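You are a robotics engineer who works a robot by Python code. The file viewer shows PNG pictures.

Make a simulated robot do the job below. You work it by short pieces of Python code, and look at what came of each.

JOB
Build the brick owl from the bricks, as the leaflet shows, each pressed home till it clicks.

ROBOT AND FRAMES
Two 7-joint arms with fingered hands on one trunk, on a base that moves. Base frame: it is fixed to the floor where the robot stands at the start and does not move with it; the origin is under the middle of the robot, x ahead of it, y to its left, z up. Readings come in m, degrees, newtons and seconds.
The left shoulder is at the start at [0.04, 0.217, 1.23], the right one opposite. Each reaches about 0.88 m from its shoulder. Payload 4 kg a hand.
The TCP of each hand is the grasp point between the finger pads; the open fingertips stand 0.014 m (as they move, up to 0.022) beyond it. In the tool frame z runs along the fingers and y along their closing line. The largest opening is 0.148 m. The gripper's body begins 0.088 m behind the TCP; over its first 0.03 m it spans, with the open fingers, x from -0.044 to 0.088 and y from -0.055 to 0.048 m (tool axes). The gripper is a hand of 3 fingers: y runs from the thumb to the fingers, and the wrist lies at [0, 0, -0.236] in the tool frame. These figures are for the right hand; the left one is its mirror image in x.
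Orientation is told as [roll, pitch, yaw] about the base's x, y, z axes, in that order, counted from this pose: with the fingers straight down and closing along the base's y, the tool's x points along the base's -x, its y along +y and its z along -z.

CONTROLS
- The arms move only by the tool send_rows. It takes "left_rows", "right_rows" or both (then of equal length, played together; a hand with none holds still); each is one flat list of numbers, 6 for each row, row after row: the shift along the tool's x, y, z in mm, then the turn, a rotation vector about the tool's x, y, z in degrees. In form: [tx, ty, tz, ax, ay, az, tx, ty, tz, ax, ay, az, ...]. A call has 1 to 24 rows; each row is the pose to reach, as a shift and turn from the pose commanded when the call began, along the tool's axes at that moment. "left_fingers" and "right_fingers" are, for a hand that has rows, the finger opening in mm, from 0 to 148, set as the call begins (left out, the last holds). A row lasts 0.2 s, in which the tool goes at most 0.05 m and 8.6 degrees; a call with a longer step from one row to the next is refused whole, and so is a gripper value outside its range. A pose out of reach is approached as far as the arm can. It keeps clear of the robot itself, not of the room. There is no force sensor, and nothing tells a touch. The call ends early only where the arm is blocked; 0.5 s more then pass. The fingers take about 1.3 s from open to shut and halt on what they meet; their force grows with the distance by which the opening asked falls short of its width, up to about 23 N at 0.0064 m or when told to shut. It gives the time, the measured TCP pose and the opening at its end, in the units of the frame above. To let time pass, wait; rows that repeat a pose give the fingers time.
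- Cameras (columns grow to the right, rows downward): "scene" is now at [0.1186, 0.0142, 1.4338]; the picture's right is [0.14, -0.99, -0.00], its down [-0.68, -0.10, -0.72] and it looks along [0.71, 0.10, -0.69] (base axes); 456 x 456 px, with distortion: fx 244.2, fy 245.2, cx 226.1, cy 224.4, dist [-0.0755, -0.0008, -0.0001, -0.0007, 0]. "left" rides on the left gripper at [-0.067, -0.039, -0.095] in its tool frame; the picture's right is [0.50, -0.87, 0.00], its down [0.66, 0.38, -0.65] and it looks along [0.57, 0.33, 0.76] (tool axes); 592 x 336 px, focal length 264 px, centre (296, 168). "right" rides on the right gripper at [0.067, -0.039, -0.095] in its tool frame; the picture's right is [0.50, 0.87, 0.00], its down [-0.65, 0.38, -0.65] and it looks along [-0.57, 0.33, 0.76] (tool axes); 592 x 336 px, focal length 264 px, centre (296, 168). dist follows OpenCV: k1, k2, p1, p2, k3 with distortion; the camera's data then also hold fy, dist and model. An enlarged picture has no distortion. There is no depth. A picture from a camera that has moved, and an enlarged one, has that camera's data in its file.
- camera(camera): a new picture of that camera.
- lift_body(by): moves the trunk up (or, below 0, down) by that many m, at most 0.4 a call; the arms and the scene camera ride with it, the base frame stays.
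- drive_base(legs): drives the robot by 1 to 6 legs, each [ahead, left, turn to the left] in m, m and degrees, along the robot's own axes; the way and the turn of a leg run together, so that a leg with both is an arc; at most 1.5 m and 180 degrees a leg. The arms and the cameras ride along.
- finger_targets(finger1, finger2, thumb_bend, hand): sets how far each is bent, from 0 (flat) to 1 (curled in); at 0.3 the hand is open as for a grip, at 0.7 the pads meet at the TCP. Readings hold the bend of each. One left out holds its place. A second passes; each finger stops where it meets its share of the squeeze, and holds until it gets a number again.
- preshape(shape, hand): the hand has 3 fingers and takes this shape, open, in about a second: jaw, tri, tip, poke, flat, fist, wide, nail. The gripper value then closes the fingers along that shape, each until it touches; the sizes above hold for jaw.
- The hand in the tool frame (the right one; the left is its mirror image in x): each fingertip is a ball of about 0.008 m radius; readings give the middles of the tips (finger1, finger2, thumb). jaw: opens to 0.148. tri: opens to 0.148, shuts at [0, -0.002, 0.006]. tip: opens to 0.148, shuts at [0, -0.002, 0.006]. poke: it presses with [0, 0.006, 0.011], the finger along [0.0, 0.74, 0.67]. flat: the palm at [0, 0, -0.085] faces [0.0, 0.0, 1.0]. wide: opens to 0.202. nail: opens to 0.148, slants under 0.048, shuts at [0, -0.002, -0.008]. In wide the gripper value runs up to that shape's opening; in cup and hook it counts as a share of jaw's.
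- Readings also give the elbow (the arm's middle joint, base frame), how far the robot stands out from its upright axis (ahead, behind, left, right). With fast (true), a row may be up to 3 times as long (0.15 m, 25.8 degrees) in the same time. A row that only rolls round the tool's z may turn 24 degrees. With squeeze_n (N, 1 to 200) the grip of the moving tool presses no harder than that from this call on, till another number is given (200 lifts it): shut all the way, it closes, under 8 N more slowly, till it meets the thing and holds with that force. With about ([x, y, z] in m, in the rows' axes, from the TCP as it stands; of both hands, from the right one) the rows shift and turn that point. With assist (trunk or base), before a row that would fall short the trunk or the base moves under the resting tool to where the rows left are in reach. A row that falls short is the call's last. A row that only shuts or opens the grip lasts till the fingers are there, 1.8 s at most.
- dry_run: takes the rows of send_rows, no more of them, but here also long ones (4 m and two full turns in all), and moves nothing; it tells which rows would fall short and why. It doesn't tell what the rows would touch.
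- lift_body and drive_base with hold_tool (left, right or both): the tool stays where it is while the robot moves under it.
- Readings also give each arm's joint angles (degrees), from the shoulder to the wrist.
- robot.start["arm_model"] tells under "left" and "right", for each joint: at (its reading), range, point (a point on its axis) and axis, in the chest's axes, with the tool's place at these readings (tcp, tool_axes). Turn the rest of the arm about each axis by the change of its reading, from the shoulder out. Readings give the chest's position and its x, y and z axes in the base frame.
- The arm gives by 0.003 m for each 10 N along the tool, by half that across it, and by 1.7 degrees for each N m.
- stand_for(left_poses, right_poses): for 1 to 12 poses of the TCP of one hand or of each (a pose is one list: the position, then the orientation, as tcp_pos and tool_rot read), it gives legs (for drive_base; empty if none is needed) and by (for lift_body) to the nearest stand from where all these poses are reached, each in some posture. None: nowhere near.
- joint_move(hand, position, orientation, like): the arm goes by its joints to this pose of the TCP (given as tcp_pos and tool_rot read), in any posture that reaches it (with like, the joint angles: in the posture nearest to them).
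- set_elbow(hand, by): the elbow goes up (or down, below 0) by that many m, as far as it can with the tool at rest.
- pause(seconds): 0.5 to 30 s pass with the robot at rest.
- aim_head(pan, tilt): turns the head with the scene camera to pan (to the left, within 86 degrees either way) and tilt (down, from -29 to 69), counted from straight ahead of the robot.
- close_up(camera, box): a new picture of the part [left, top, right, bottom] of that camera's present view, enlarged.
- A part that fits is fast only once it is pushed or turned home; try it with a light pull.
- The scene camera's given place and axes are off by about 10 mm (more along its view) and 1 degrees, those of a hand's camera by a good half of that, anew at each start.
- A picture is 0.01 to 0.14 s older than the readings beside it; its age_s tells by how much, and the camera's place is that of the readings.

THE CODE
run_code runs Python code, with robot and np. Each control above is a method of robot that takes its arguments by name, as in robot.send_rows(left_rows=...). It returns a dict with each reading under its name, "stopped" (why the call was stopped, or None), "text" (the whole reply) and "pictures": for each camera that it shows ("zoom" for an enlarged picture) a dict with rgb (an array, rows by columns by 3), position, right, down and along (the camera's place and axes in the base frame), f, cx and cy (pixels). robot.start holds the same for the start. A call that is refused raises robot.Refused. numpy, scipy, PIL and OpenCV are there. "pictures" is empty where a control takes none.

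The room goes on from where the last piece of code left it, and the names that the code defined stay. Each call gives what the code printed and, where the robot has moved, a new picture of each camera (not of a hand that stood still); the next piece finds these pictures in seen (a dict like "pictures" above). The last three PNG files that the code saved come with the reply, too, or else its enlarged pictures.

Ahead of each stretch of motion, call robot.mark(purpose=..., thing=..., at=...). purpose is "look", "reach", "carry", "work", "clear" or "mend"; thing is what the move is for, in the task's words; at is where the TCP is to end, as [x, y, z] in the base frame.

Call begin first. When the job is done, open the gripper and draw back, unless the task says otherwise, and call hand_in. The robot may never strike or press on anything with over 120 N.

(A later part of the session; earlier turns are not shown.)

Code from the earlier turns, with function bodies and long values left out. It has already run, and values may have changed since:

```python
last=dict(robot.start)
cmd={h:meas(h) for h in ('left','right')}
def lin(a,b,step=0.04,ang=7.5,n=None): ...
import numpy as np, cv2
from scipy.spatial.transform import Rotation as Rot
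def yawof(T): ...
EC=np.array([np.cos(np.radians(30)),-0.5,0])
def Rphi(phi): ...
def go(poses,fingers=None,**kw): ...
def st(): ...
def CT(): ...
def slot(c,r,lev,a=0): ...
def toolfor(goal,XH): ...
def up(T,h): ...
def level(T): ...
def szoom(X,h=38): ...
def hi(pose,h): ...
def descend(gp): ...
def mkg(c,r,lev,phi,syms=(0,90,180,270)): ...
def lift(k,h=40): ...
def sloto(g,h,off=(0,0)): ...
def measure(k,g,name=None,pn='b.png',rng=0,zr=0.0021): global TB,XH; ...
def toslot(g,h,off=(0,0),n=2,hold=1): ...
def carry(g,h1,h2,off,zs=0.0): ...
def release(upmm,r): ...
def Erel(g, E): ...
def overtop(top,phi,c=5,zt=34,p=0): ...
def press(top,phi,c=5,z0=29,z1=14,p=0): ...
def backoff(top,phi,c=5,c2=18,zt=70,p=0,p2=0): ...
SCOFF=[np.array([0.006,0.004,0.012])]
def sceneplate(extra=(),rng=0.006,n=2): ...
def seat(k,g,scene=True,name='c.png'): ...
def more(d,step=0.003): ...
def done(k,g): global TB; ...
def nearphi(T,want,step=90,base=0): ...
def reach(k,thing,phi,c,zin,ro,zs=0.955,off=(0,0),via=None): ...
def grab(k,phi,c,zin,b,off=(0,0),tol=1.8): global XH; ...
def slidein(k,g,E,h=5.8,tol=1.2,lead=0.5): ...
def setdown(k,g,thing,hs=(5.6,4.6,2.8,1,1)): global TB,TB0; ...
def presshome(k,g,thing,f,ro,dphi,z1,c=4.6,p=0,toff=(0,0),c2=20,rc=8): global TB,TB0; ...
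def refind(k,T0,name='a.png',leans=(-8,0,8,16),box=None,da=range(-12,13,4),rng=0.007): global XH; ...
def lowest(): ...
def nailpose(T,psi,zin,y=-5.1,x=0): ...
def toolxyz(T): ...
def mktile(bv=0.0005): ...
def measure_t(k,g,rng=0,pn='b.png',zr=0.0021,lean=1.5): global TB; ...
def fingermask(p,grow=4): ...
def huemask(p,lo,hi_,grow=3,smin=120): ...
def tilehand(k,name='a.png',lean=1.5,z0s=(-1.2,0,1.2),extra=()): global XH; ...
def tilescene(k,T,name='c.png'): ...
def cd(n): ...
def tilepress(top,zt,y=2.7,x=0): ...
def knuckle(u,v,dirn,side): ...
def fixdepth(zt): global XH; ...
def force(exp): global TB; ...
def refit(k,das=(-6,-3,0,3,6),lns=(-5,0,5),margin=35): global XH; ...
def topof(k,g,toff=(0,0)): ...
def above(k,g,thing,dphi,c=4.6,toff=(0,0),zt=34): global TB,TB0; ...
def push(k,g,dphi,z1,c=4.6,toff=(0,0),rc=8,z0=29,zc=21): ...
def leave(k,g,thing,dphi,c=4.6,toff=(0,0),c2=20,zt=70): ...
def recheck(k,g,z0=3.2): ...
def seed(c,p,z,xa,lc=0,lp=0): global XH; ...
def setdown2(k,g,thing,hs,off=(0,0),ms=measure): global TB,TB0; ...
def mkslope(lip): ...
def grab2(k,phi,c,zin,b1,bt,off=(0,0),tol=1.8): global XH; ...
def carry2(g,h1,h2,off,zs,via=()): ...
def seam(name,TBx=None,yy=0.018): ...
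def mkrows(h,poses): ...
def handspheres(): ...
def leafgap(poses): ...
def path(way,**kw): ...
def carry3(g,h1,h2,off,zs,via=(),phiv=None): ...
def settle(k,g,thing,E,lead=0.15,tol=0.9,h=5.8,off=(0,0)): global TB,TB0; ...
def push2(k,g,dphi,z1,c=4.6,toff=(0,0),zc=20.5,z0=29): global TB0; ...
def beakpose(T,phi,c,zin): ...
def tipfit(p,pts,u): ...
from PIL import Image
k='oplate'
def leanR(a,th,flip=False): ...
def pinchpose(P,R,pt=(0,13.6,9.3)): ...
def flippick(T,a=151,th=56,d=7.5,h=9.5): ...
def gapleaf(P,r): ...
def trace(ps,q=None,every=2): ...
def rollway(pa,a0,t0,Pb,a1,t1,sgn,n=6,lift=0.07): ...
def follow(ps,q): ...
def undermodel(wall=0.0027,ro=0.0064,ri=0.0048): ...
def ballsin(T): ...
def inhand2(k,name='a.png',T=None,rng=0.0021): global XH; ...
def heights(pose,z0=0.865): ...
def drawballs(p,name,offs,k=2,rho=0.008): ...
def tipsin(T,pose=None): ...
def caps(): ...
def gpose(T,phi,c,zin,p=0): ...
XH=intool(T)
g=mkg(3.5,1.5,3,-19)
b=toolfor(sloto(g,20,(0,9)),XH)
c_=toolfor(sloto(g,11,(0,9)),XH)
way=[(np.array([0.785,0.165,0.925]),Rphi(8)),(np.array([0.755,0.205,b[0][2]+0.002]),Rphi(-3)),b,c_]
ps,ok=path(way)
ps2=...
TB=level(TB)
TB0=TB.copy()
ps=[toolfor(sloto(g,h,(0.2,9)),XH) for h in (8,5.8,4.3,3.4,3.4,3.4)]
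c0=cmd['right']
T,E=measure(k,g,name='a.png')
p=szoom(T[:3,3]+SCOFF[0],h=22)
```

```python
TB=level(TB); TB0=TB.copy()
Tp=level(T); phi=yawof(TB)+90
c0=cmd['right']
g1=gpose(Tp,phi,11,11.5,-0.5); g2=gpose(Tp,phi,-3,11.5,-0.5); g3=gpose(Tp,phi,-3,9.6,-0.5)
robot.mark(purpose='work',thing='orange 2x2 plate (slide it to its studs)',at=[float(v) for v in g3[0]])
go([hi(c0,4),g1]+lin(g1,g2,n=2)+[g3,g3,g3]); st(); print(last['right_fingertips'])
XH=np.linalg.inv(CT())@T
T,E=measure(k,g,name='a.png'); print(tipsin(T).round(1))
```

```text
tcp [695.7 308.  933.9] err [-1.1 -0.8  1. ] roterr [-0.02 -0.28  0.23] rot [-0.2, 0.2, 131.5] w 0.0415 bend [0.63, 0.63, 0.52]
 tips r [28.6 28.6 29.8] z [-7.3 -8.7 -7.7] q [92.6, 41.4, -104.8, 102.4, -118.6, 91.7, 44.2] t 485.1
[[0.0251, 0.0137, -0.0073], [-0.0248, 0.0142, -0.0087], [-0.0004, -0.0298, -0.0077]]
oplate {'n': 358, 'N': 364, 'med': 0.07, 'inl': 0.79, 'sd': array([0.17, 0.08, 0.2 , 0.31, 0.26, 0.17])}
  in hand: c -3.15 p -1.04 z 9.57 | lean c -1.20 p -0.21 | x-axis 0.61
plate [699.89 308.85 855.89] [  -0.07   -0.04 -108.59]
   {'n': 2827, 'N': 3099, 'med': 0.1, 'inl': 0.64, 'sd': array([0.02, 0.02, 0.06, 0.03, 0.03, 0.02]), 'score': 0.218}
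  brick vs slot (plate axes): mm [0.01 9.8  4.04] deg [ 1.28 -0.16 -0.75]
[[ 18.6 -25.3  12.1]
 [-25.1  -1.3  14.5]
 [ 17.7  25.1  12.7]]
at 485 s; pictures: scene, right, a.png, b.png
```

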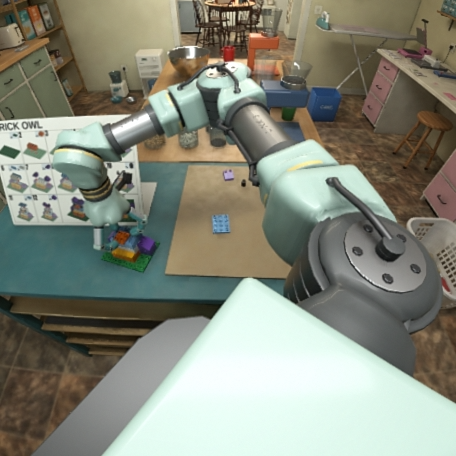

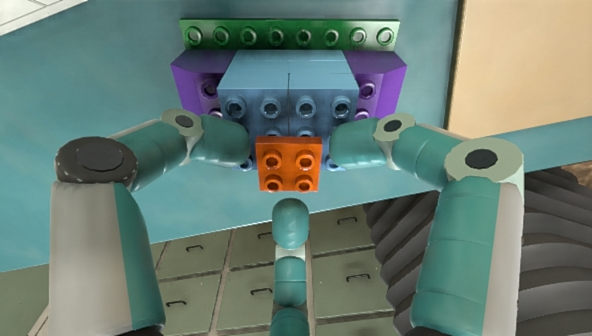

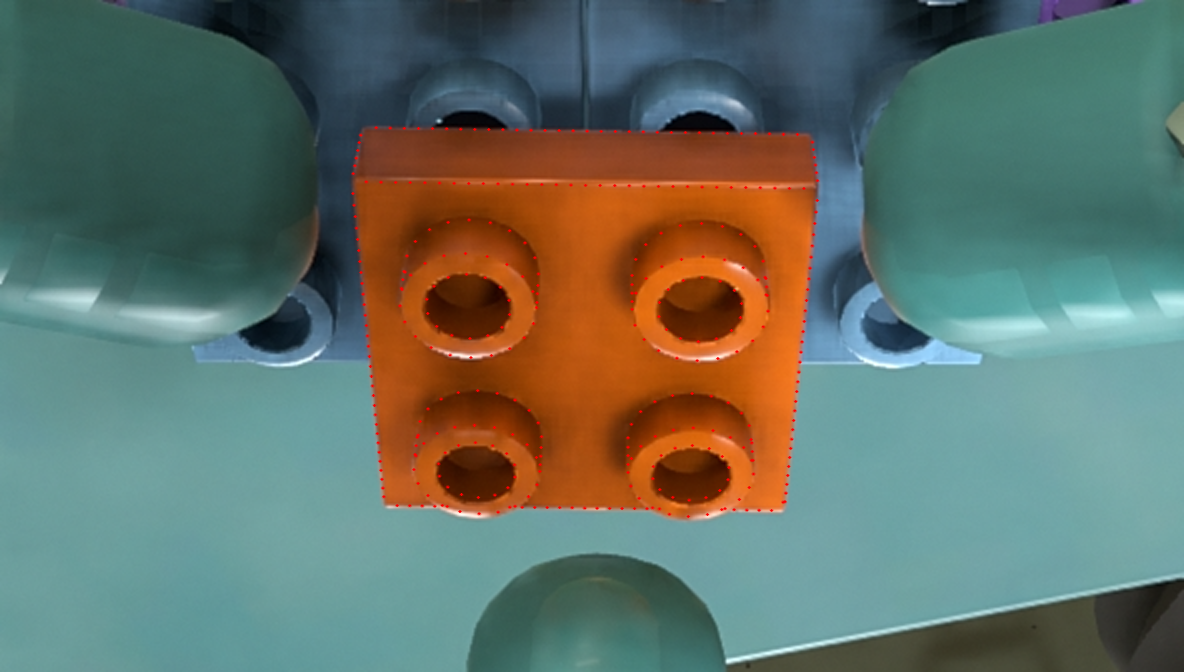

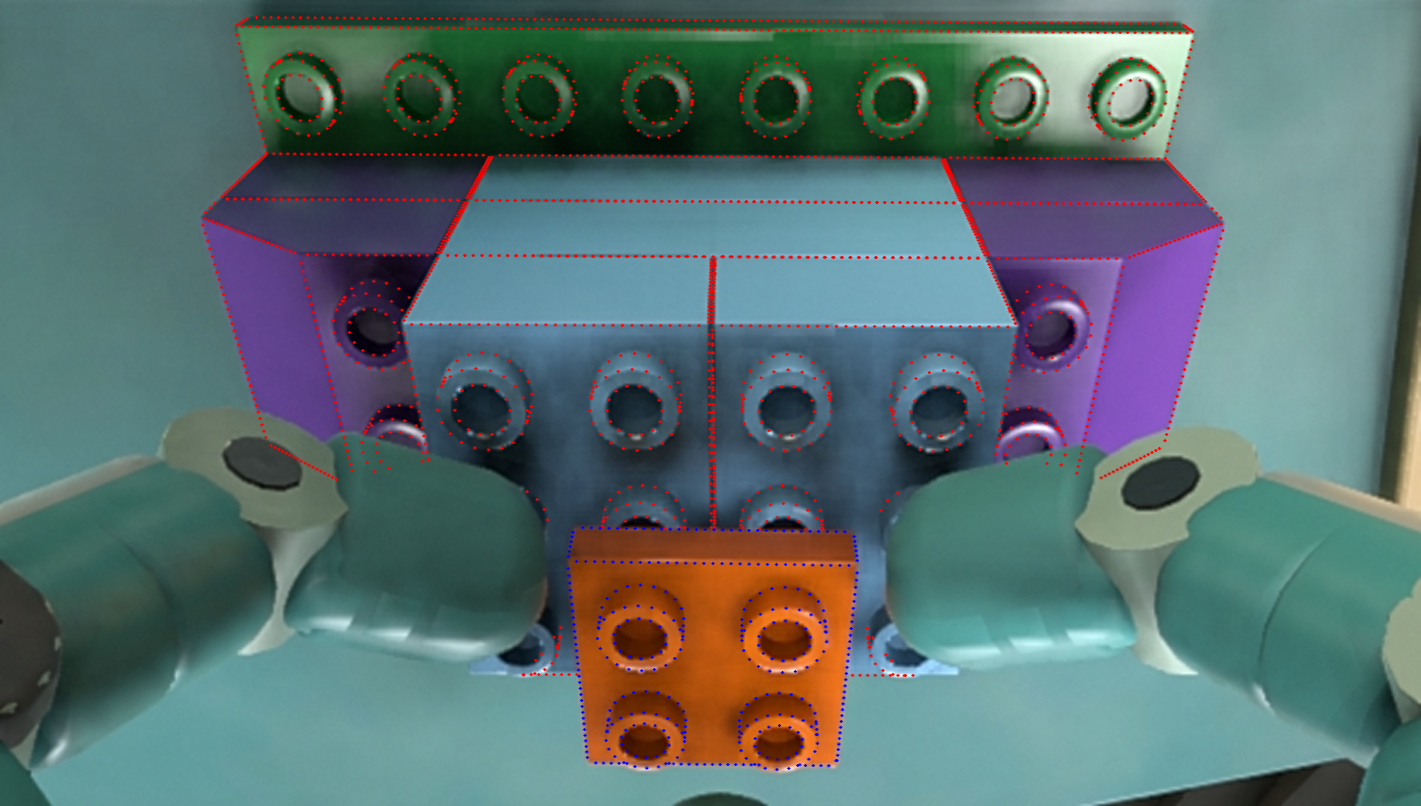

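```python
def tiltpose(pose,axis,deg,about):
    Rc=Rot.from_rotvec(np.array(axis)*np.radians(deg)).as_matrix()
    return (about+Rc@(pose[0]-about),Rc@pose[1])
gq=gpose(level(T),yawof(T)+(0 if abs((yawof(T)-phi+45)%360-45)<45 else round((phi-yawof(T))/90)*90),-3.0,9.6,-0.5)
backpt=gq[0]+gq[1]@(EC*0.011+np.array([0,0,-0.004]))
gq=tiltpose(gq,TB[:3,0],2.8,backpt)
print(tipsin(T,gq).round(1))
go([gq]*5,fingers=22,squeeze_n=6); st(); print(last['right_fingertips'])
XH=np.linalg.inv(CT())@T
T,E=measure(k,g,name='a.png'); print(tipsin(T).round(1))
p=szoom(T[:3,3]+SCOFF[0],h=22); Image.fromarray(p['rgb']).resize((900,900),Image.LANCZOS).save('c.png')
```

```text
[[ 18.2 -25.   12.3]
 [-25.3  -0.4  12.6]
 [ 17.9  25.5  12.9]]
tcp [696.5 307.3 934.5] err [-0.5 -2.   2.1] roterr [ 0.11 -0.12  0.37] rot [-1.6, 2.4, 131.0] w 0.0264 bend [0.7, 0.71, 0.54]
 tips r [18.5 17.1 22.4] z [-8.6 -9.3 -8.9] q [93.3, 40.2, -105.9, 103.1, -120.9, 92.9, 46.4] t 486.3
[[0.0162, 0.0089, -0.0086], [-0.0149, 0.0083, -0.0093], [0.0004, -0.0224, -0.0089]]
oplate {'n': 222, 'N': 224, 'med': 0.081, 'inl': 0.84, 'sd': array([0.27, 0.11, 0.35, 0.45, 0.48, 0.24])}
  in hand: c -0.01 p -2.87 z 8.69 | lean c 0.94 p -1.80 | x-axis -2.24
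plate [699.77 308.09 855.38] [   0.12   -0.16 -108.68]
   {'n': 2635, 'N': 3004, 'med': 0.096, 'inl': 0.62, 'sd': array([0.02, 0.02, 0.06, 0.03, 0.03, 0.02]), 'score': 0.212}
  brick vs slot (plate axes): mm [-2.93 13.56  4.96] deg [ 1.69 -1.65  1.55]
[[  8.6 -19.4  12.6]
 [-17.4  -2.4  13.3]
 [ 12.   15.4  14. ]]
at 486 s; pictures: scene, right, a.png, b.png, c.png
```

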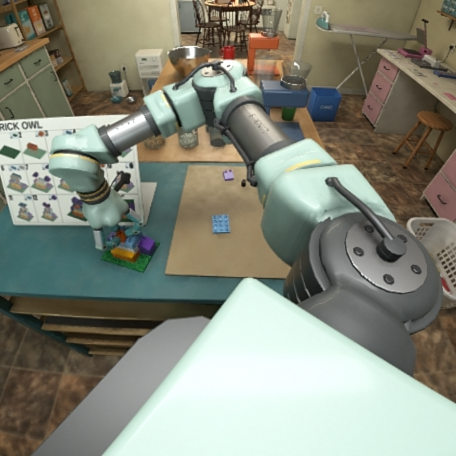

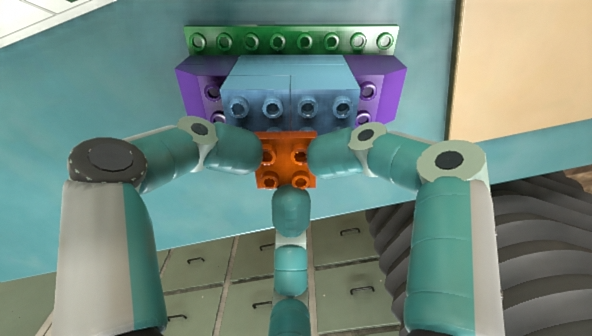

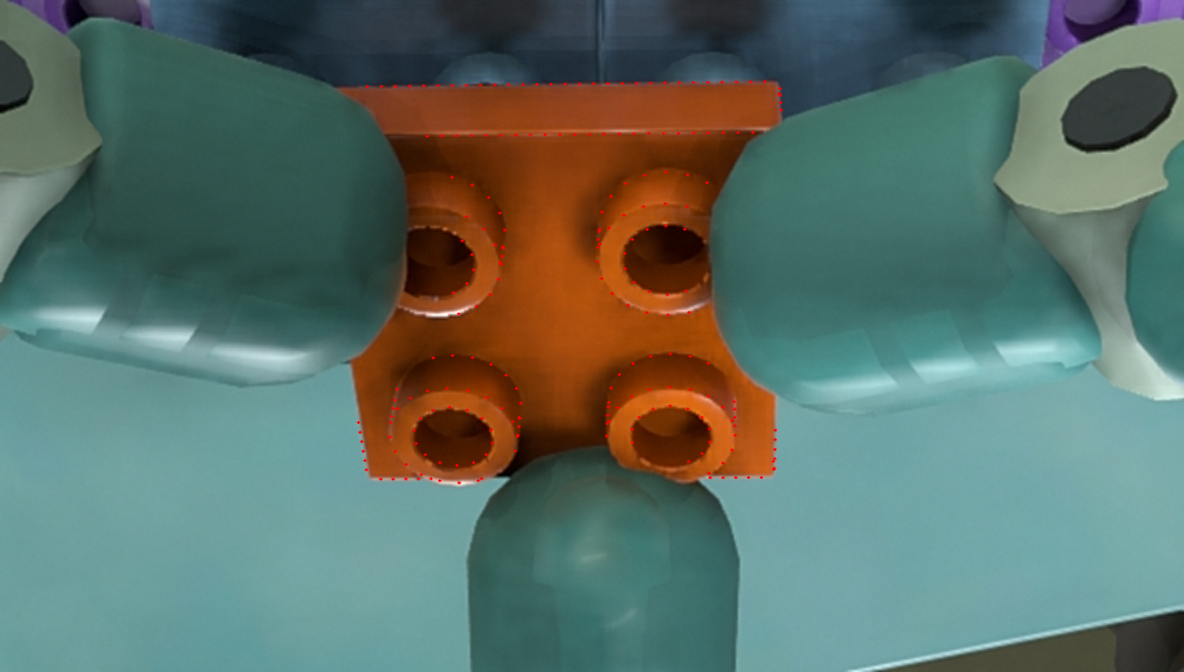

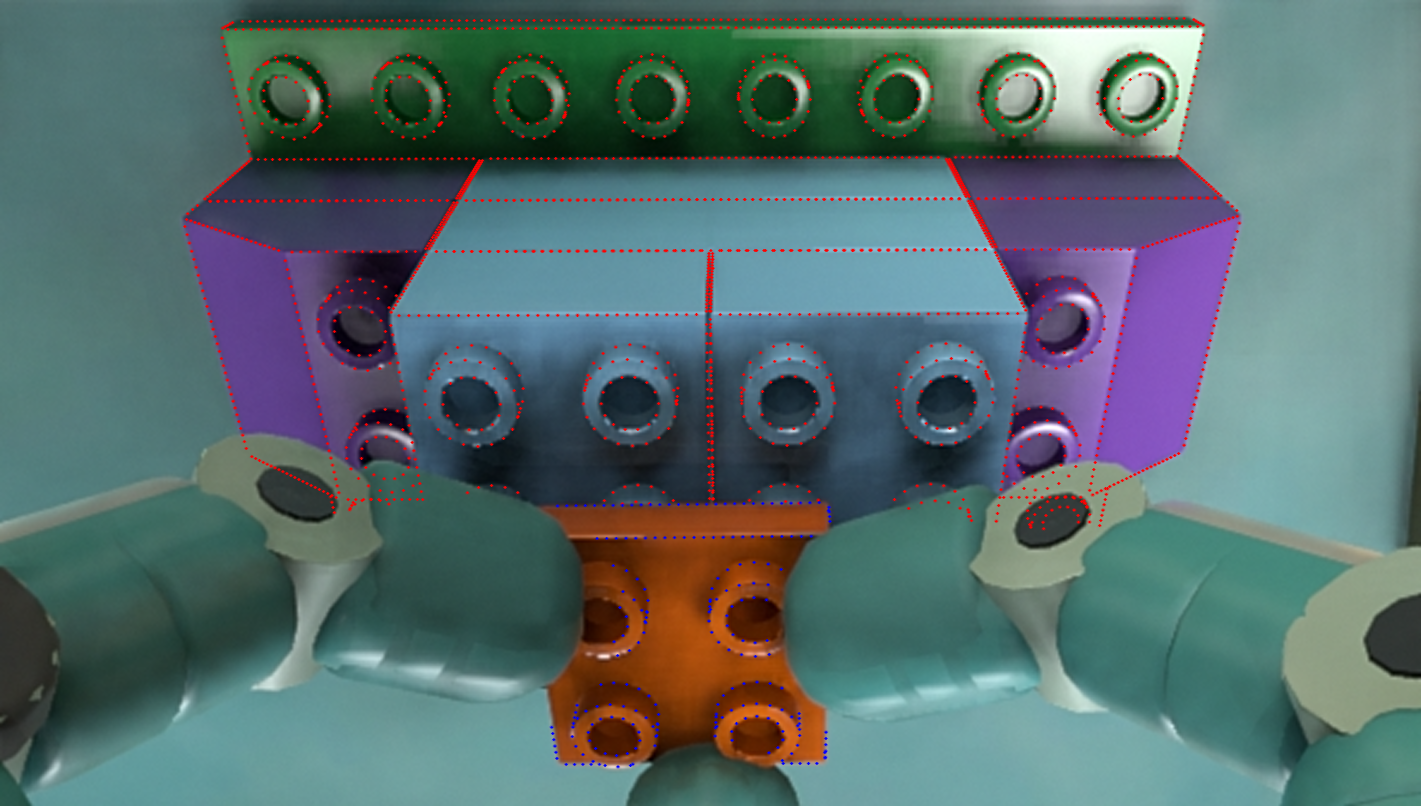

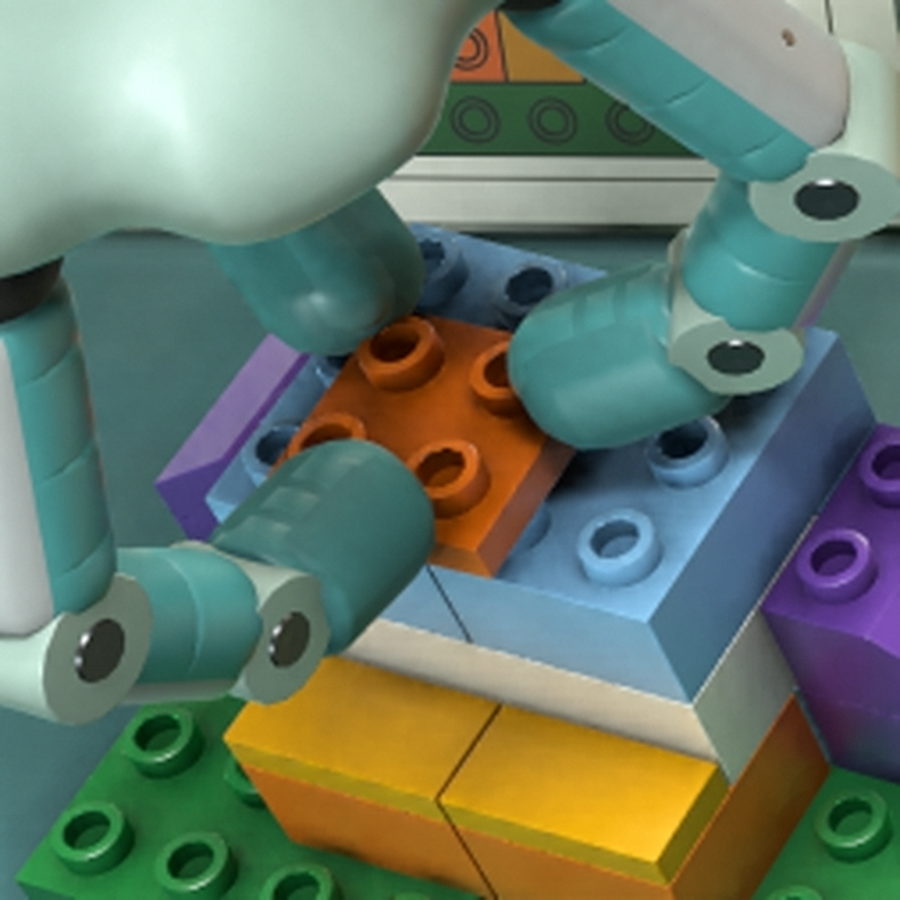

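```python
TB=level(TB)
toslot(g,5.5,(0,5),n=4,hold=2); st(); print(last['right_fingertips'])
T,E=measure(k,g,name='a.png'); print(tipsin(T).round(1))
```

```text
tcp [687.8 307.8 933.3] err [-0.3 -0.9  0.4] roterr [ 0.02 -0.33  0.23] rot [-2.3, 0.1, 129.3] w 0.0254 bend [0.7, 0.71, 0.54]
 tips r [18.5 17.1 22.4] z [-8.6 -9.3 -8.9] q [92.3, 41.5, -104.4, 105.7, -121.6, 91.4, 50.2] t 487.7
[[0.0162, 0.0089, -0.0086], [-0.0149, 0.0083, -0.0093], [0.0004, -0.0224, -0.0089]]
oplate {'n': 222, 'N': 224, 'med': 0.089, 'inl': 0.8, 'sd': array([0.28, 0.13, 0.34, 0.43, 0.46, 0.24])}
  in hand: c 0.26 p -2.89 z 8.91 | lean c -0.40 p -2.00 | x-axis -2.52
plate [699.63 308.45 855.87] [  -0.18   -0.12 -108.66]
   {'n': 3107, 'N': 3379, 'med': 0.096, 'inl': 0.66, 'sd': array([0.02, 0.02, 0.05, 0.02, 0.02, 0.02]), 'score': 0.234}
  brick vs slot (plate axes): mm [0.43 5.32 4.77] deg [ 1.51 -0.14  0.21]
[[  8.6 -19.5  12.5]
 [-17.3  -2.4  13.9]
 [ 12.1  15.3  14. ]]
at 488 s; pictures: scene, right, a.png, b.png
```

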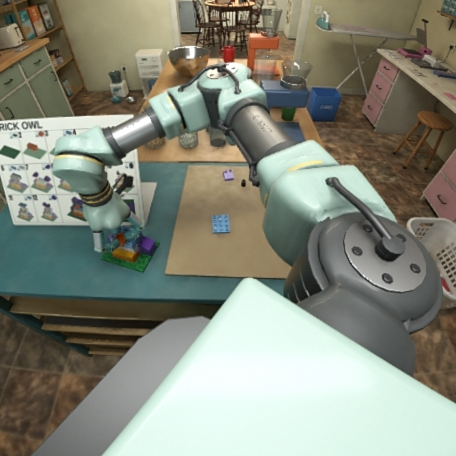

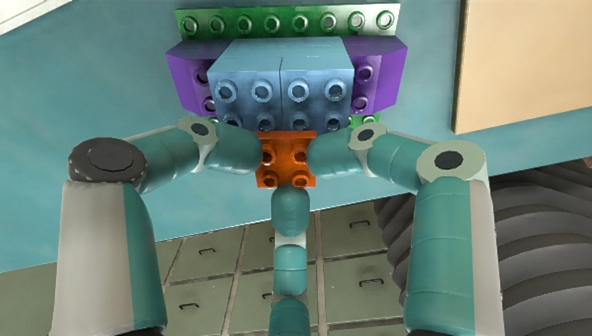

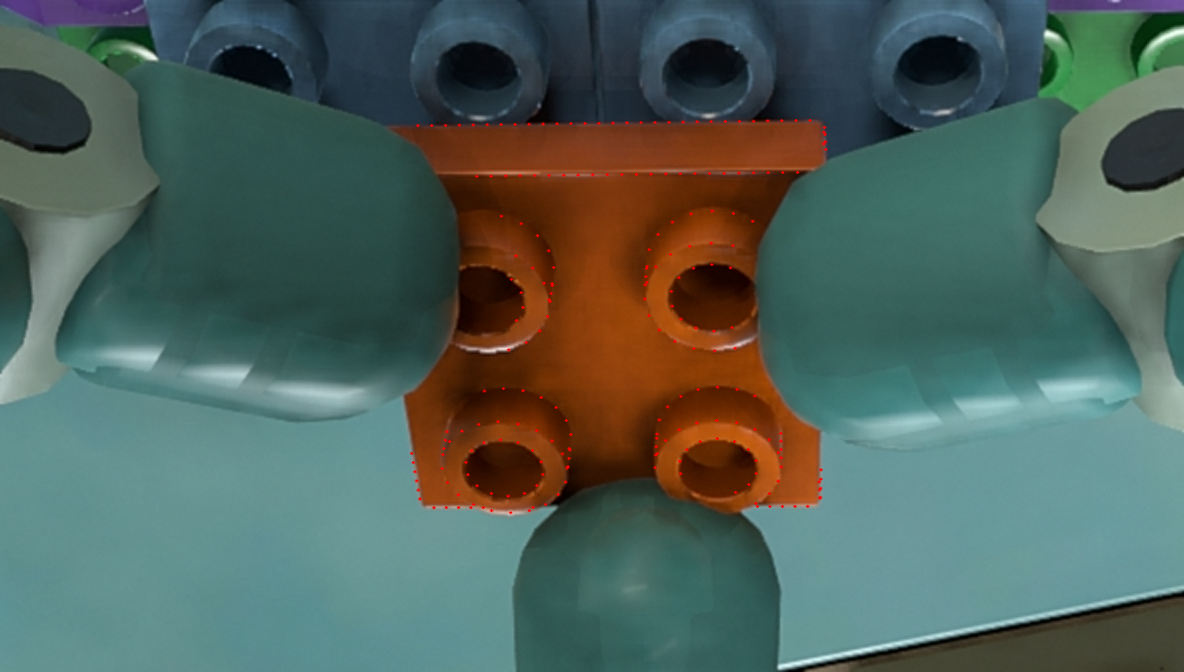

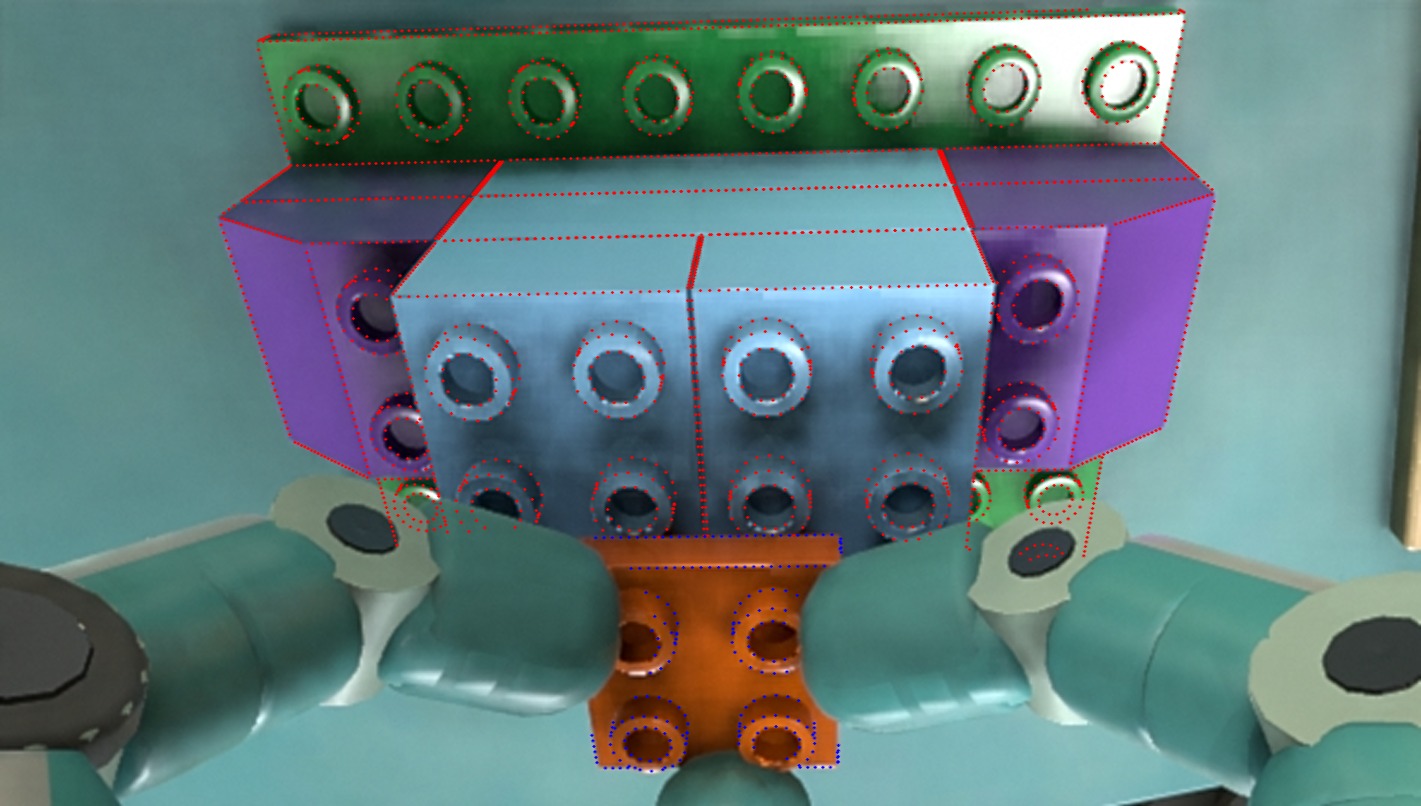

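```python
TB=level(TB)
toslot(g,5.4,(-0.2,-0.2),n=3,hold=2); st()
T,E=measure(k,g,name='a.png'); print(tipsin(T).round(1))
```

```text
tcp [682.  308.5 934.9] err [-1.  -2.4  1.4] roterr [ 0.   -0.08  0.45] rot [-1.6, -1.3, 129.3] w 0.0252 bend [0.71, 0.71, 0.55]
 tips r [17.3 18.  23.6] z [-9.7 -8.8 -8. ] q [91.7, 41.8, -103.5, 105.7, -120.6, 90.8, 50.1] t 488.7
oplate {'n': 226, 'N': 226, 'med': 0.073, 'inl': 0.82, 'sd': array([0.26, 0.14, 0.32, 0.42, 0.42, 0.25])}
  in hand: c 0.15 p -2.62 z 9.30 | lean c -0.42 p -2.88 | x-axis -3.25
plate [698.83 309.01 856.6 ] [  -0.08    0.05 -108.48]
   {'n': 2756, 'N': 3004, 'med': 0.09, 'inl': 0.71, 'sd': array([0.02, 0.02, 0.04, 0.02, 0.03, 0.02]), 'score': 0.238}
  brick vs slot (plate axes): mm [0.21 0.52 4.24] deg [ 0.05 -0.93  0.55]
[[  7.5 -18.8  13.7]
 [-18.   -0.7  13.9]
 [ 12.4  16.6  13.8]]
at 489 s; pictures: scene, right, a.png, b.png
```

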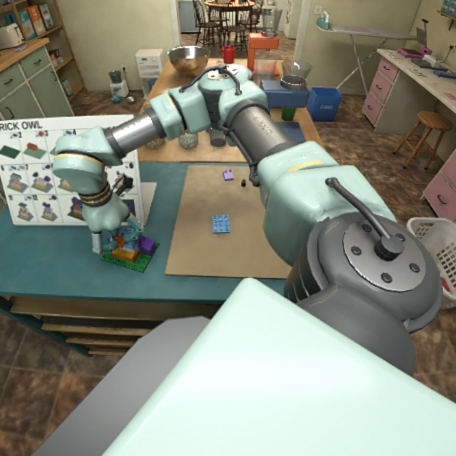

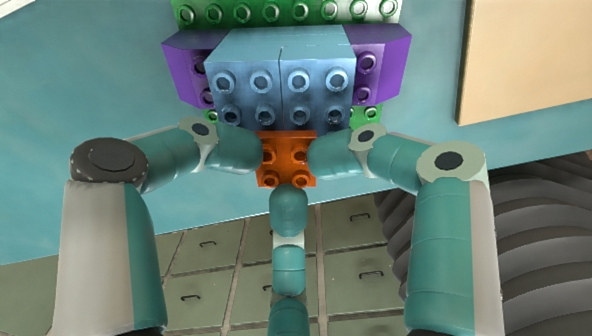

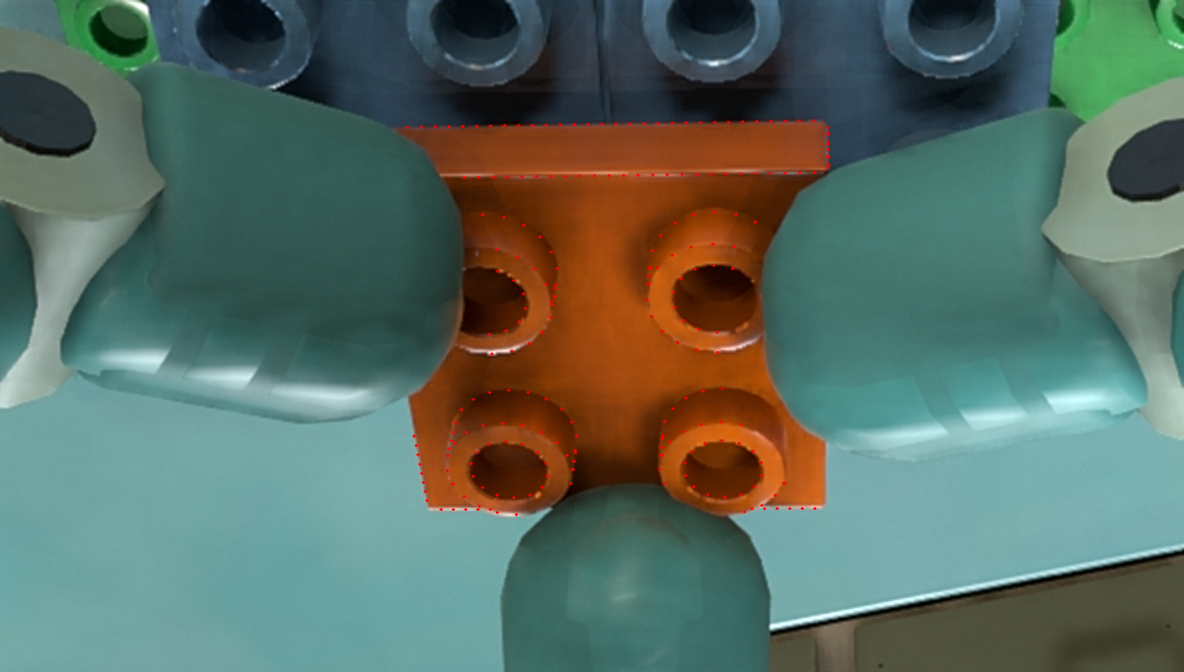

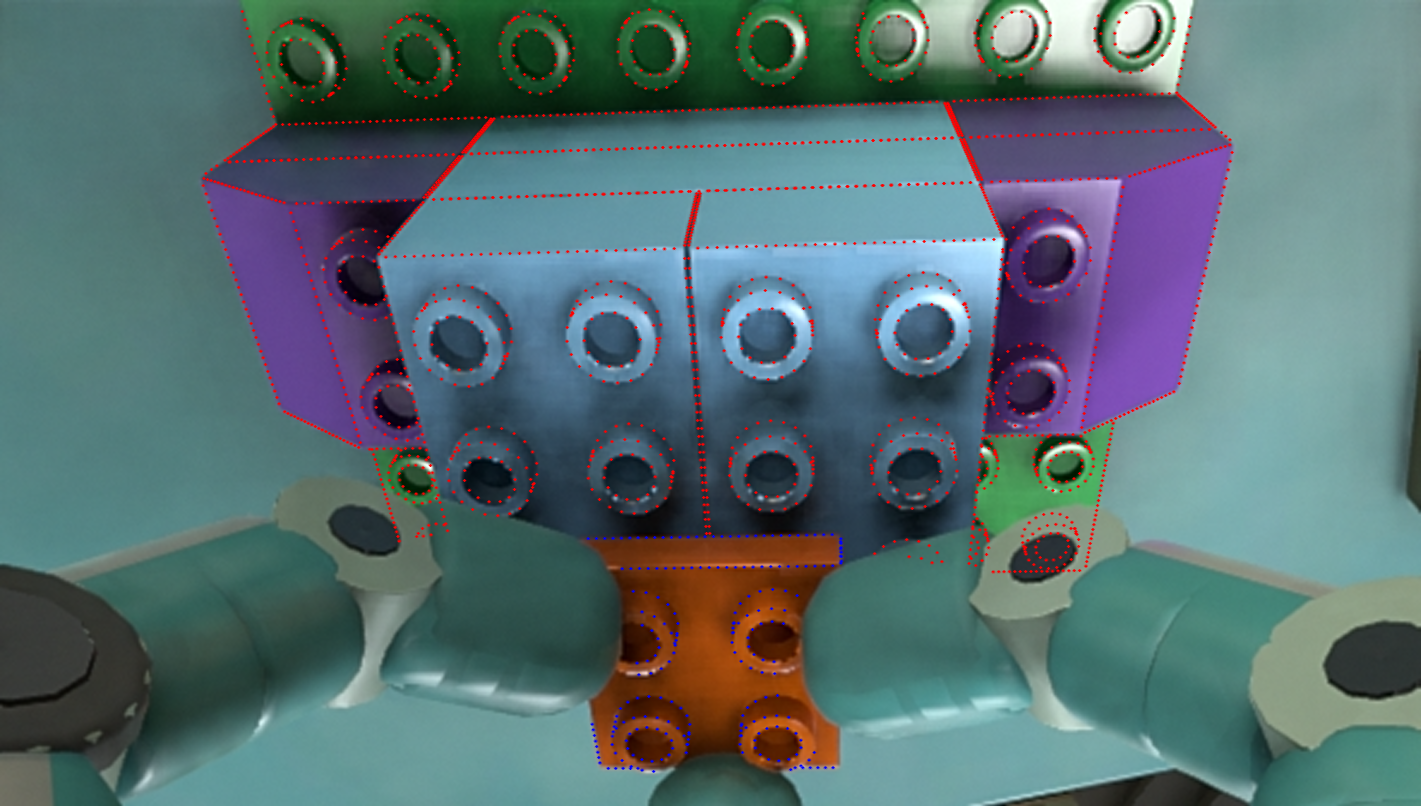

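```python
TB=level(TB); TB0=TB.copy()
robot.mark(purpose='work',thing='orange 2x2 plate (press home)',at=[float(v) for v in toolfor(slot(*g),XH)[0]])
go([toolfor(sloto(g,h,(0,-0.1)),XH) for h in (4.0,3.0,1.8,1.8,1.8)]); st()
TB=up(TB,-1.0)
T,E=measure(k,g,name='a.png'); print(tipsin(T).round(1)); print('force',(TB0[2,3]-TB[2,3])/0.0003)
```

```text
tcp [680.2 309.9 932.7] err [-2.1 -1.4  1.7] roterr [0.08 0.05 0.49] rot [-2.3, -1.9, 128.8] w 0.0249 bend [0.71, 0.71, 0.55]
 tips r [18.3 18.  23.6] z [-8.9 -9.5 -8. ] q [91.2, 42.3, -103.1, 106.6, -121.3, 90.0, 51.6] t 489.8
oplate {'n': 234, 'N': 237, 'med': 0.076, 'inl': 0.8, 'sd': array([0.26, 0.15, 0.33, 0.4 , 0.41, 0.23])}
  in hand: c 0.20 p -2.25 z 9.48 | lean c -1.68 p -3.27 | x-axis -4.98
plate [698.54 309.04 854.77] [   0.19   -0.09 -107.92]
   {'n': 2729, 'N': 2974, 'med': 0.091, 'inl': 0.7, 'sd': array([0.02, 0.02, 0.04, 0.02, 0.03, 0.02]), 'score': 0.238}
  brick vs slot (plate axes): mm [0.26 0.43 3.49] deg [ 1.04 -0.38  1.11]
[[  8.1 -19.4  12.8]
 [-18.   -2.   15. ]
 [ 13.2  16.5  13.9]]
force 6.126728370592361
at 490 s; pictures: scene, a.png, b.png
```

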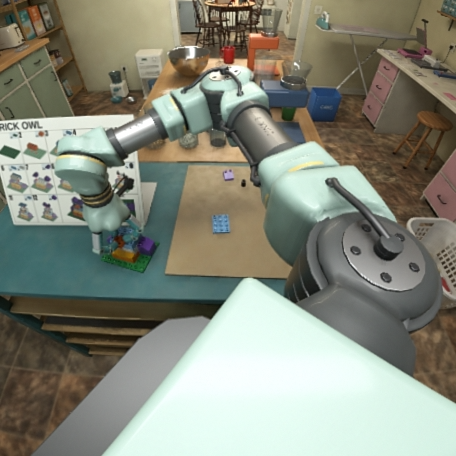

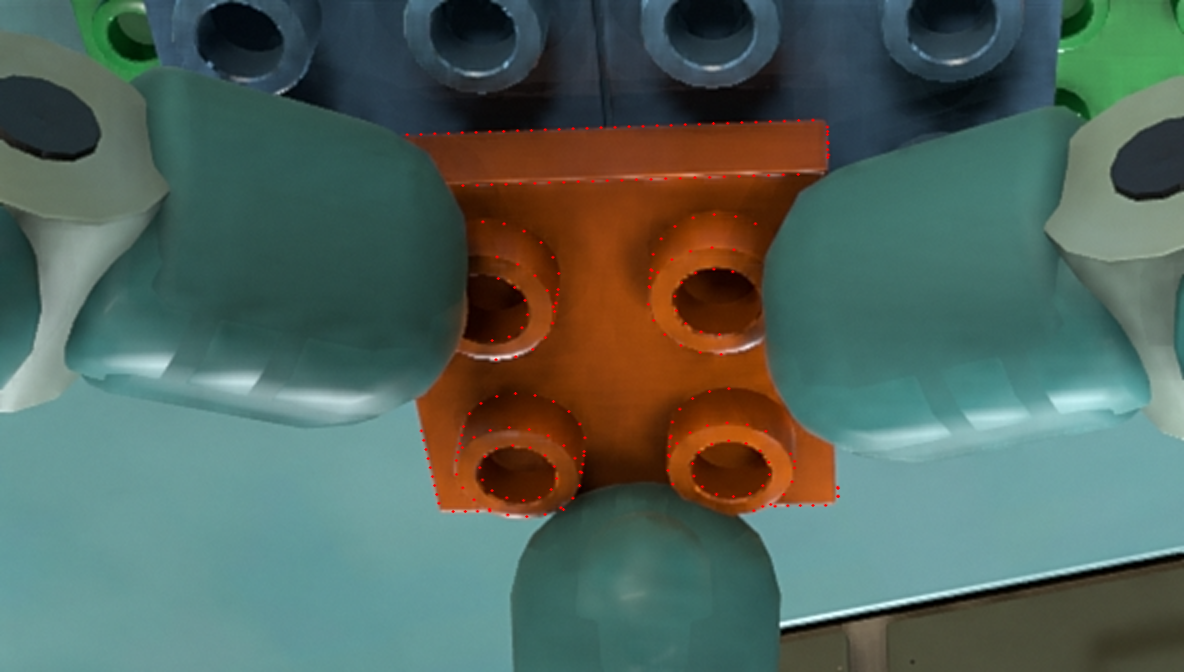

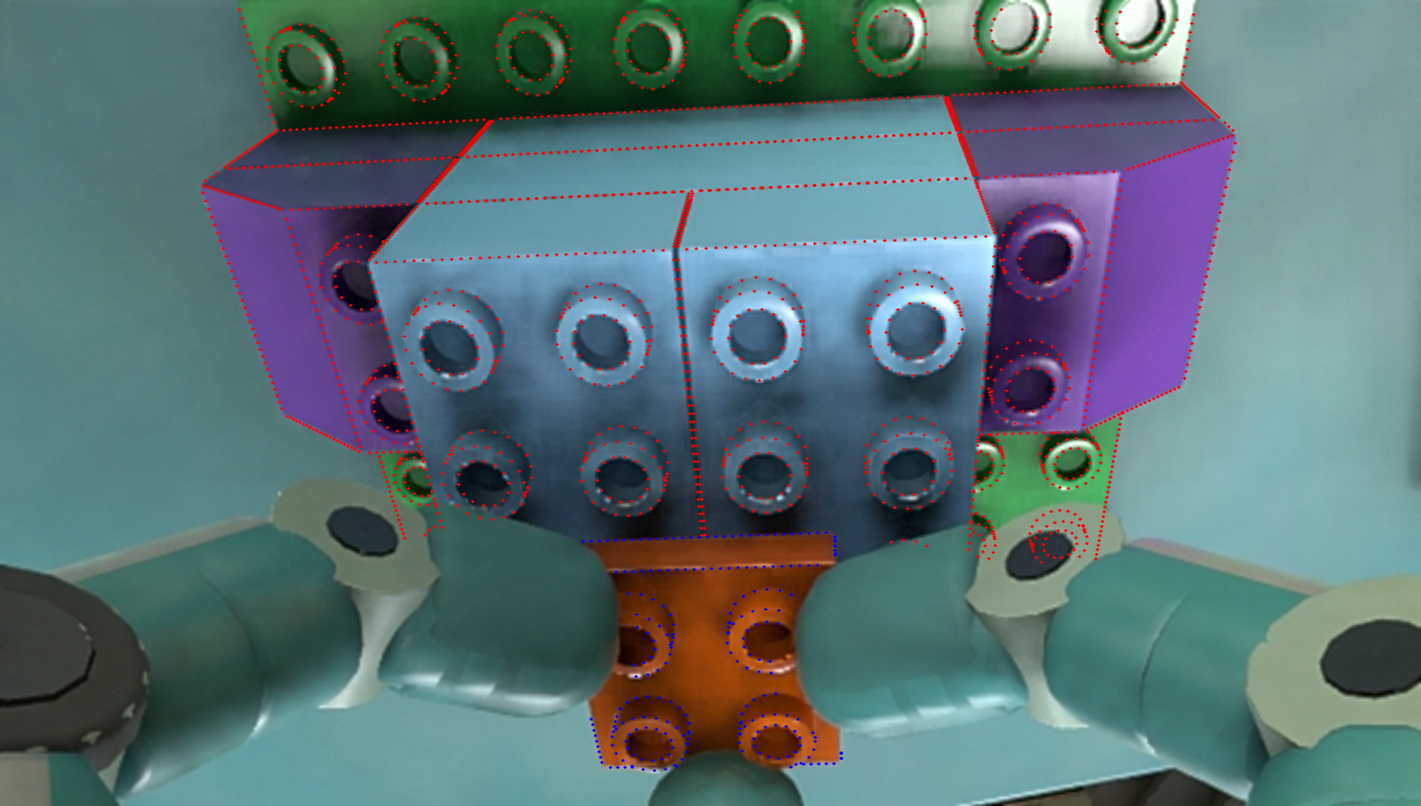

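```python
c0=cmd['right']; d=TB[:3,:3]@np.array([-0.2,-0.3,0])*0.001
go([(c0[0]+d+[0,0,-z*0.001],c0[1]) for z in (1.5,3,4.5,6,6,6)]); st(); print(last['right_fingertips'])
TBs=TB.copy(); TB=up(TB,-2.5)
T,E=measure(k,g,name='a.png',zr=0.0042); print(tipsin(T).round(1)); print('force',(TB0[2,3]-TB[2,3])/0.0003)
p=szoom(T[:3,3]+SCOFF[0],h=22); Image.fromarray(p['rgb']).resize((900,900),Image.LANCZOS).save('c.png')
```

```text
tcp [681.5 310.8 929.8] err [-0.6 -0.8  4.8] roterr [ 0.2  -0.11  0.28] rot [-2.5, -1.9, 128.6] w 0.026 bend [0.7, 0.71, 0.55]
 tips r [18.3 18.  22.7] z [-8.9 -9.5 -8.7] q [90.7, 42.2, -103.1, 106.4, -121.8, 89.5, 52.0] t 491.3
[[0.0161, 0.0087, -0.0089], [-0.0153, 0.0094, -0.0095], [-0.0001, -0.0227, -0.0087]]
oplate {'n': 222, 'N': 223, 'med': 0.084, 'inl': 0.8, 'sd': array([0.29, 0.15, 0.34, 0.4 , 0.45, 0.23])}
  in hand: c -0.16 p -1.81 z 8.48 | lean c -1.67 p -3.67 | x-axis -5.31
plate [697.91 308.71 852.97] [   0.13   -0.32 -107.73]
   {'n': 2731, 'N': 2979, 'med': 0.091, 'inl': 0.7, 'sd': array([0.02, 0.02, 0.04, 0.02, 0.03, 0.02]), 'score': 0.239}
  brick vs slot (plate axes): mm [0.21 0.17 0.26] deg [ 1.06 -0.56  1.25]
[[  8.4 -19.   11.7]
 [-17.6  -1.6  14. ]
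 [ 13.3  15.9  13.7]]
force 12.12751064467943
at 491 s; pictures: scene, right, a.png, b.png, c.png
```

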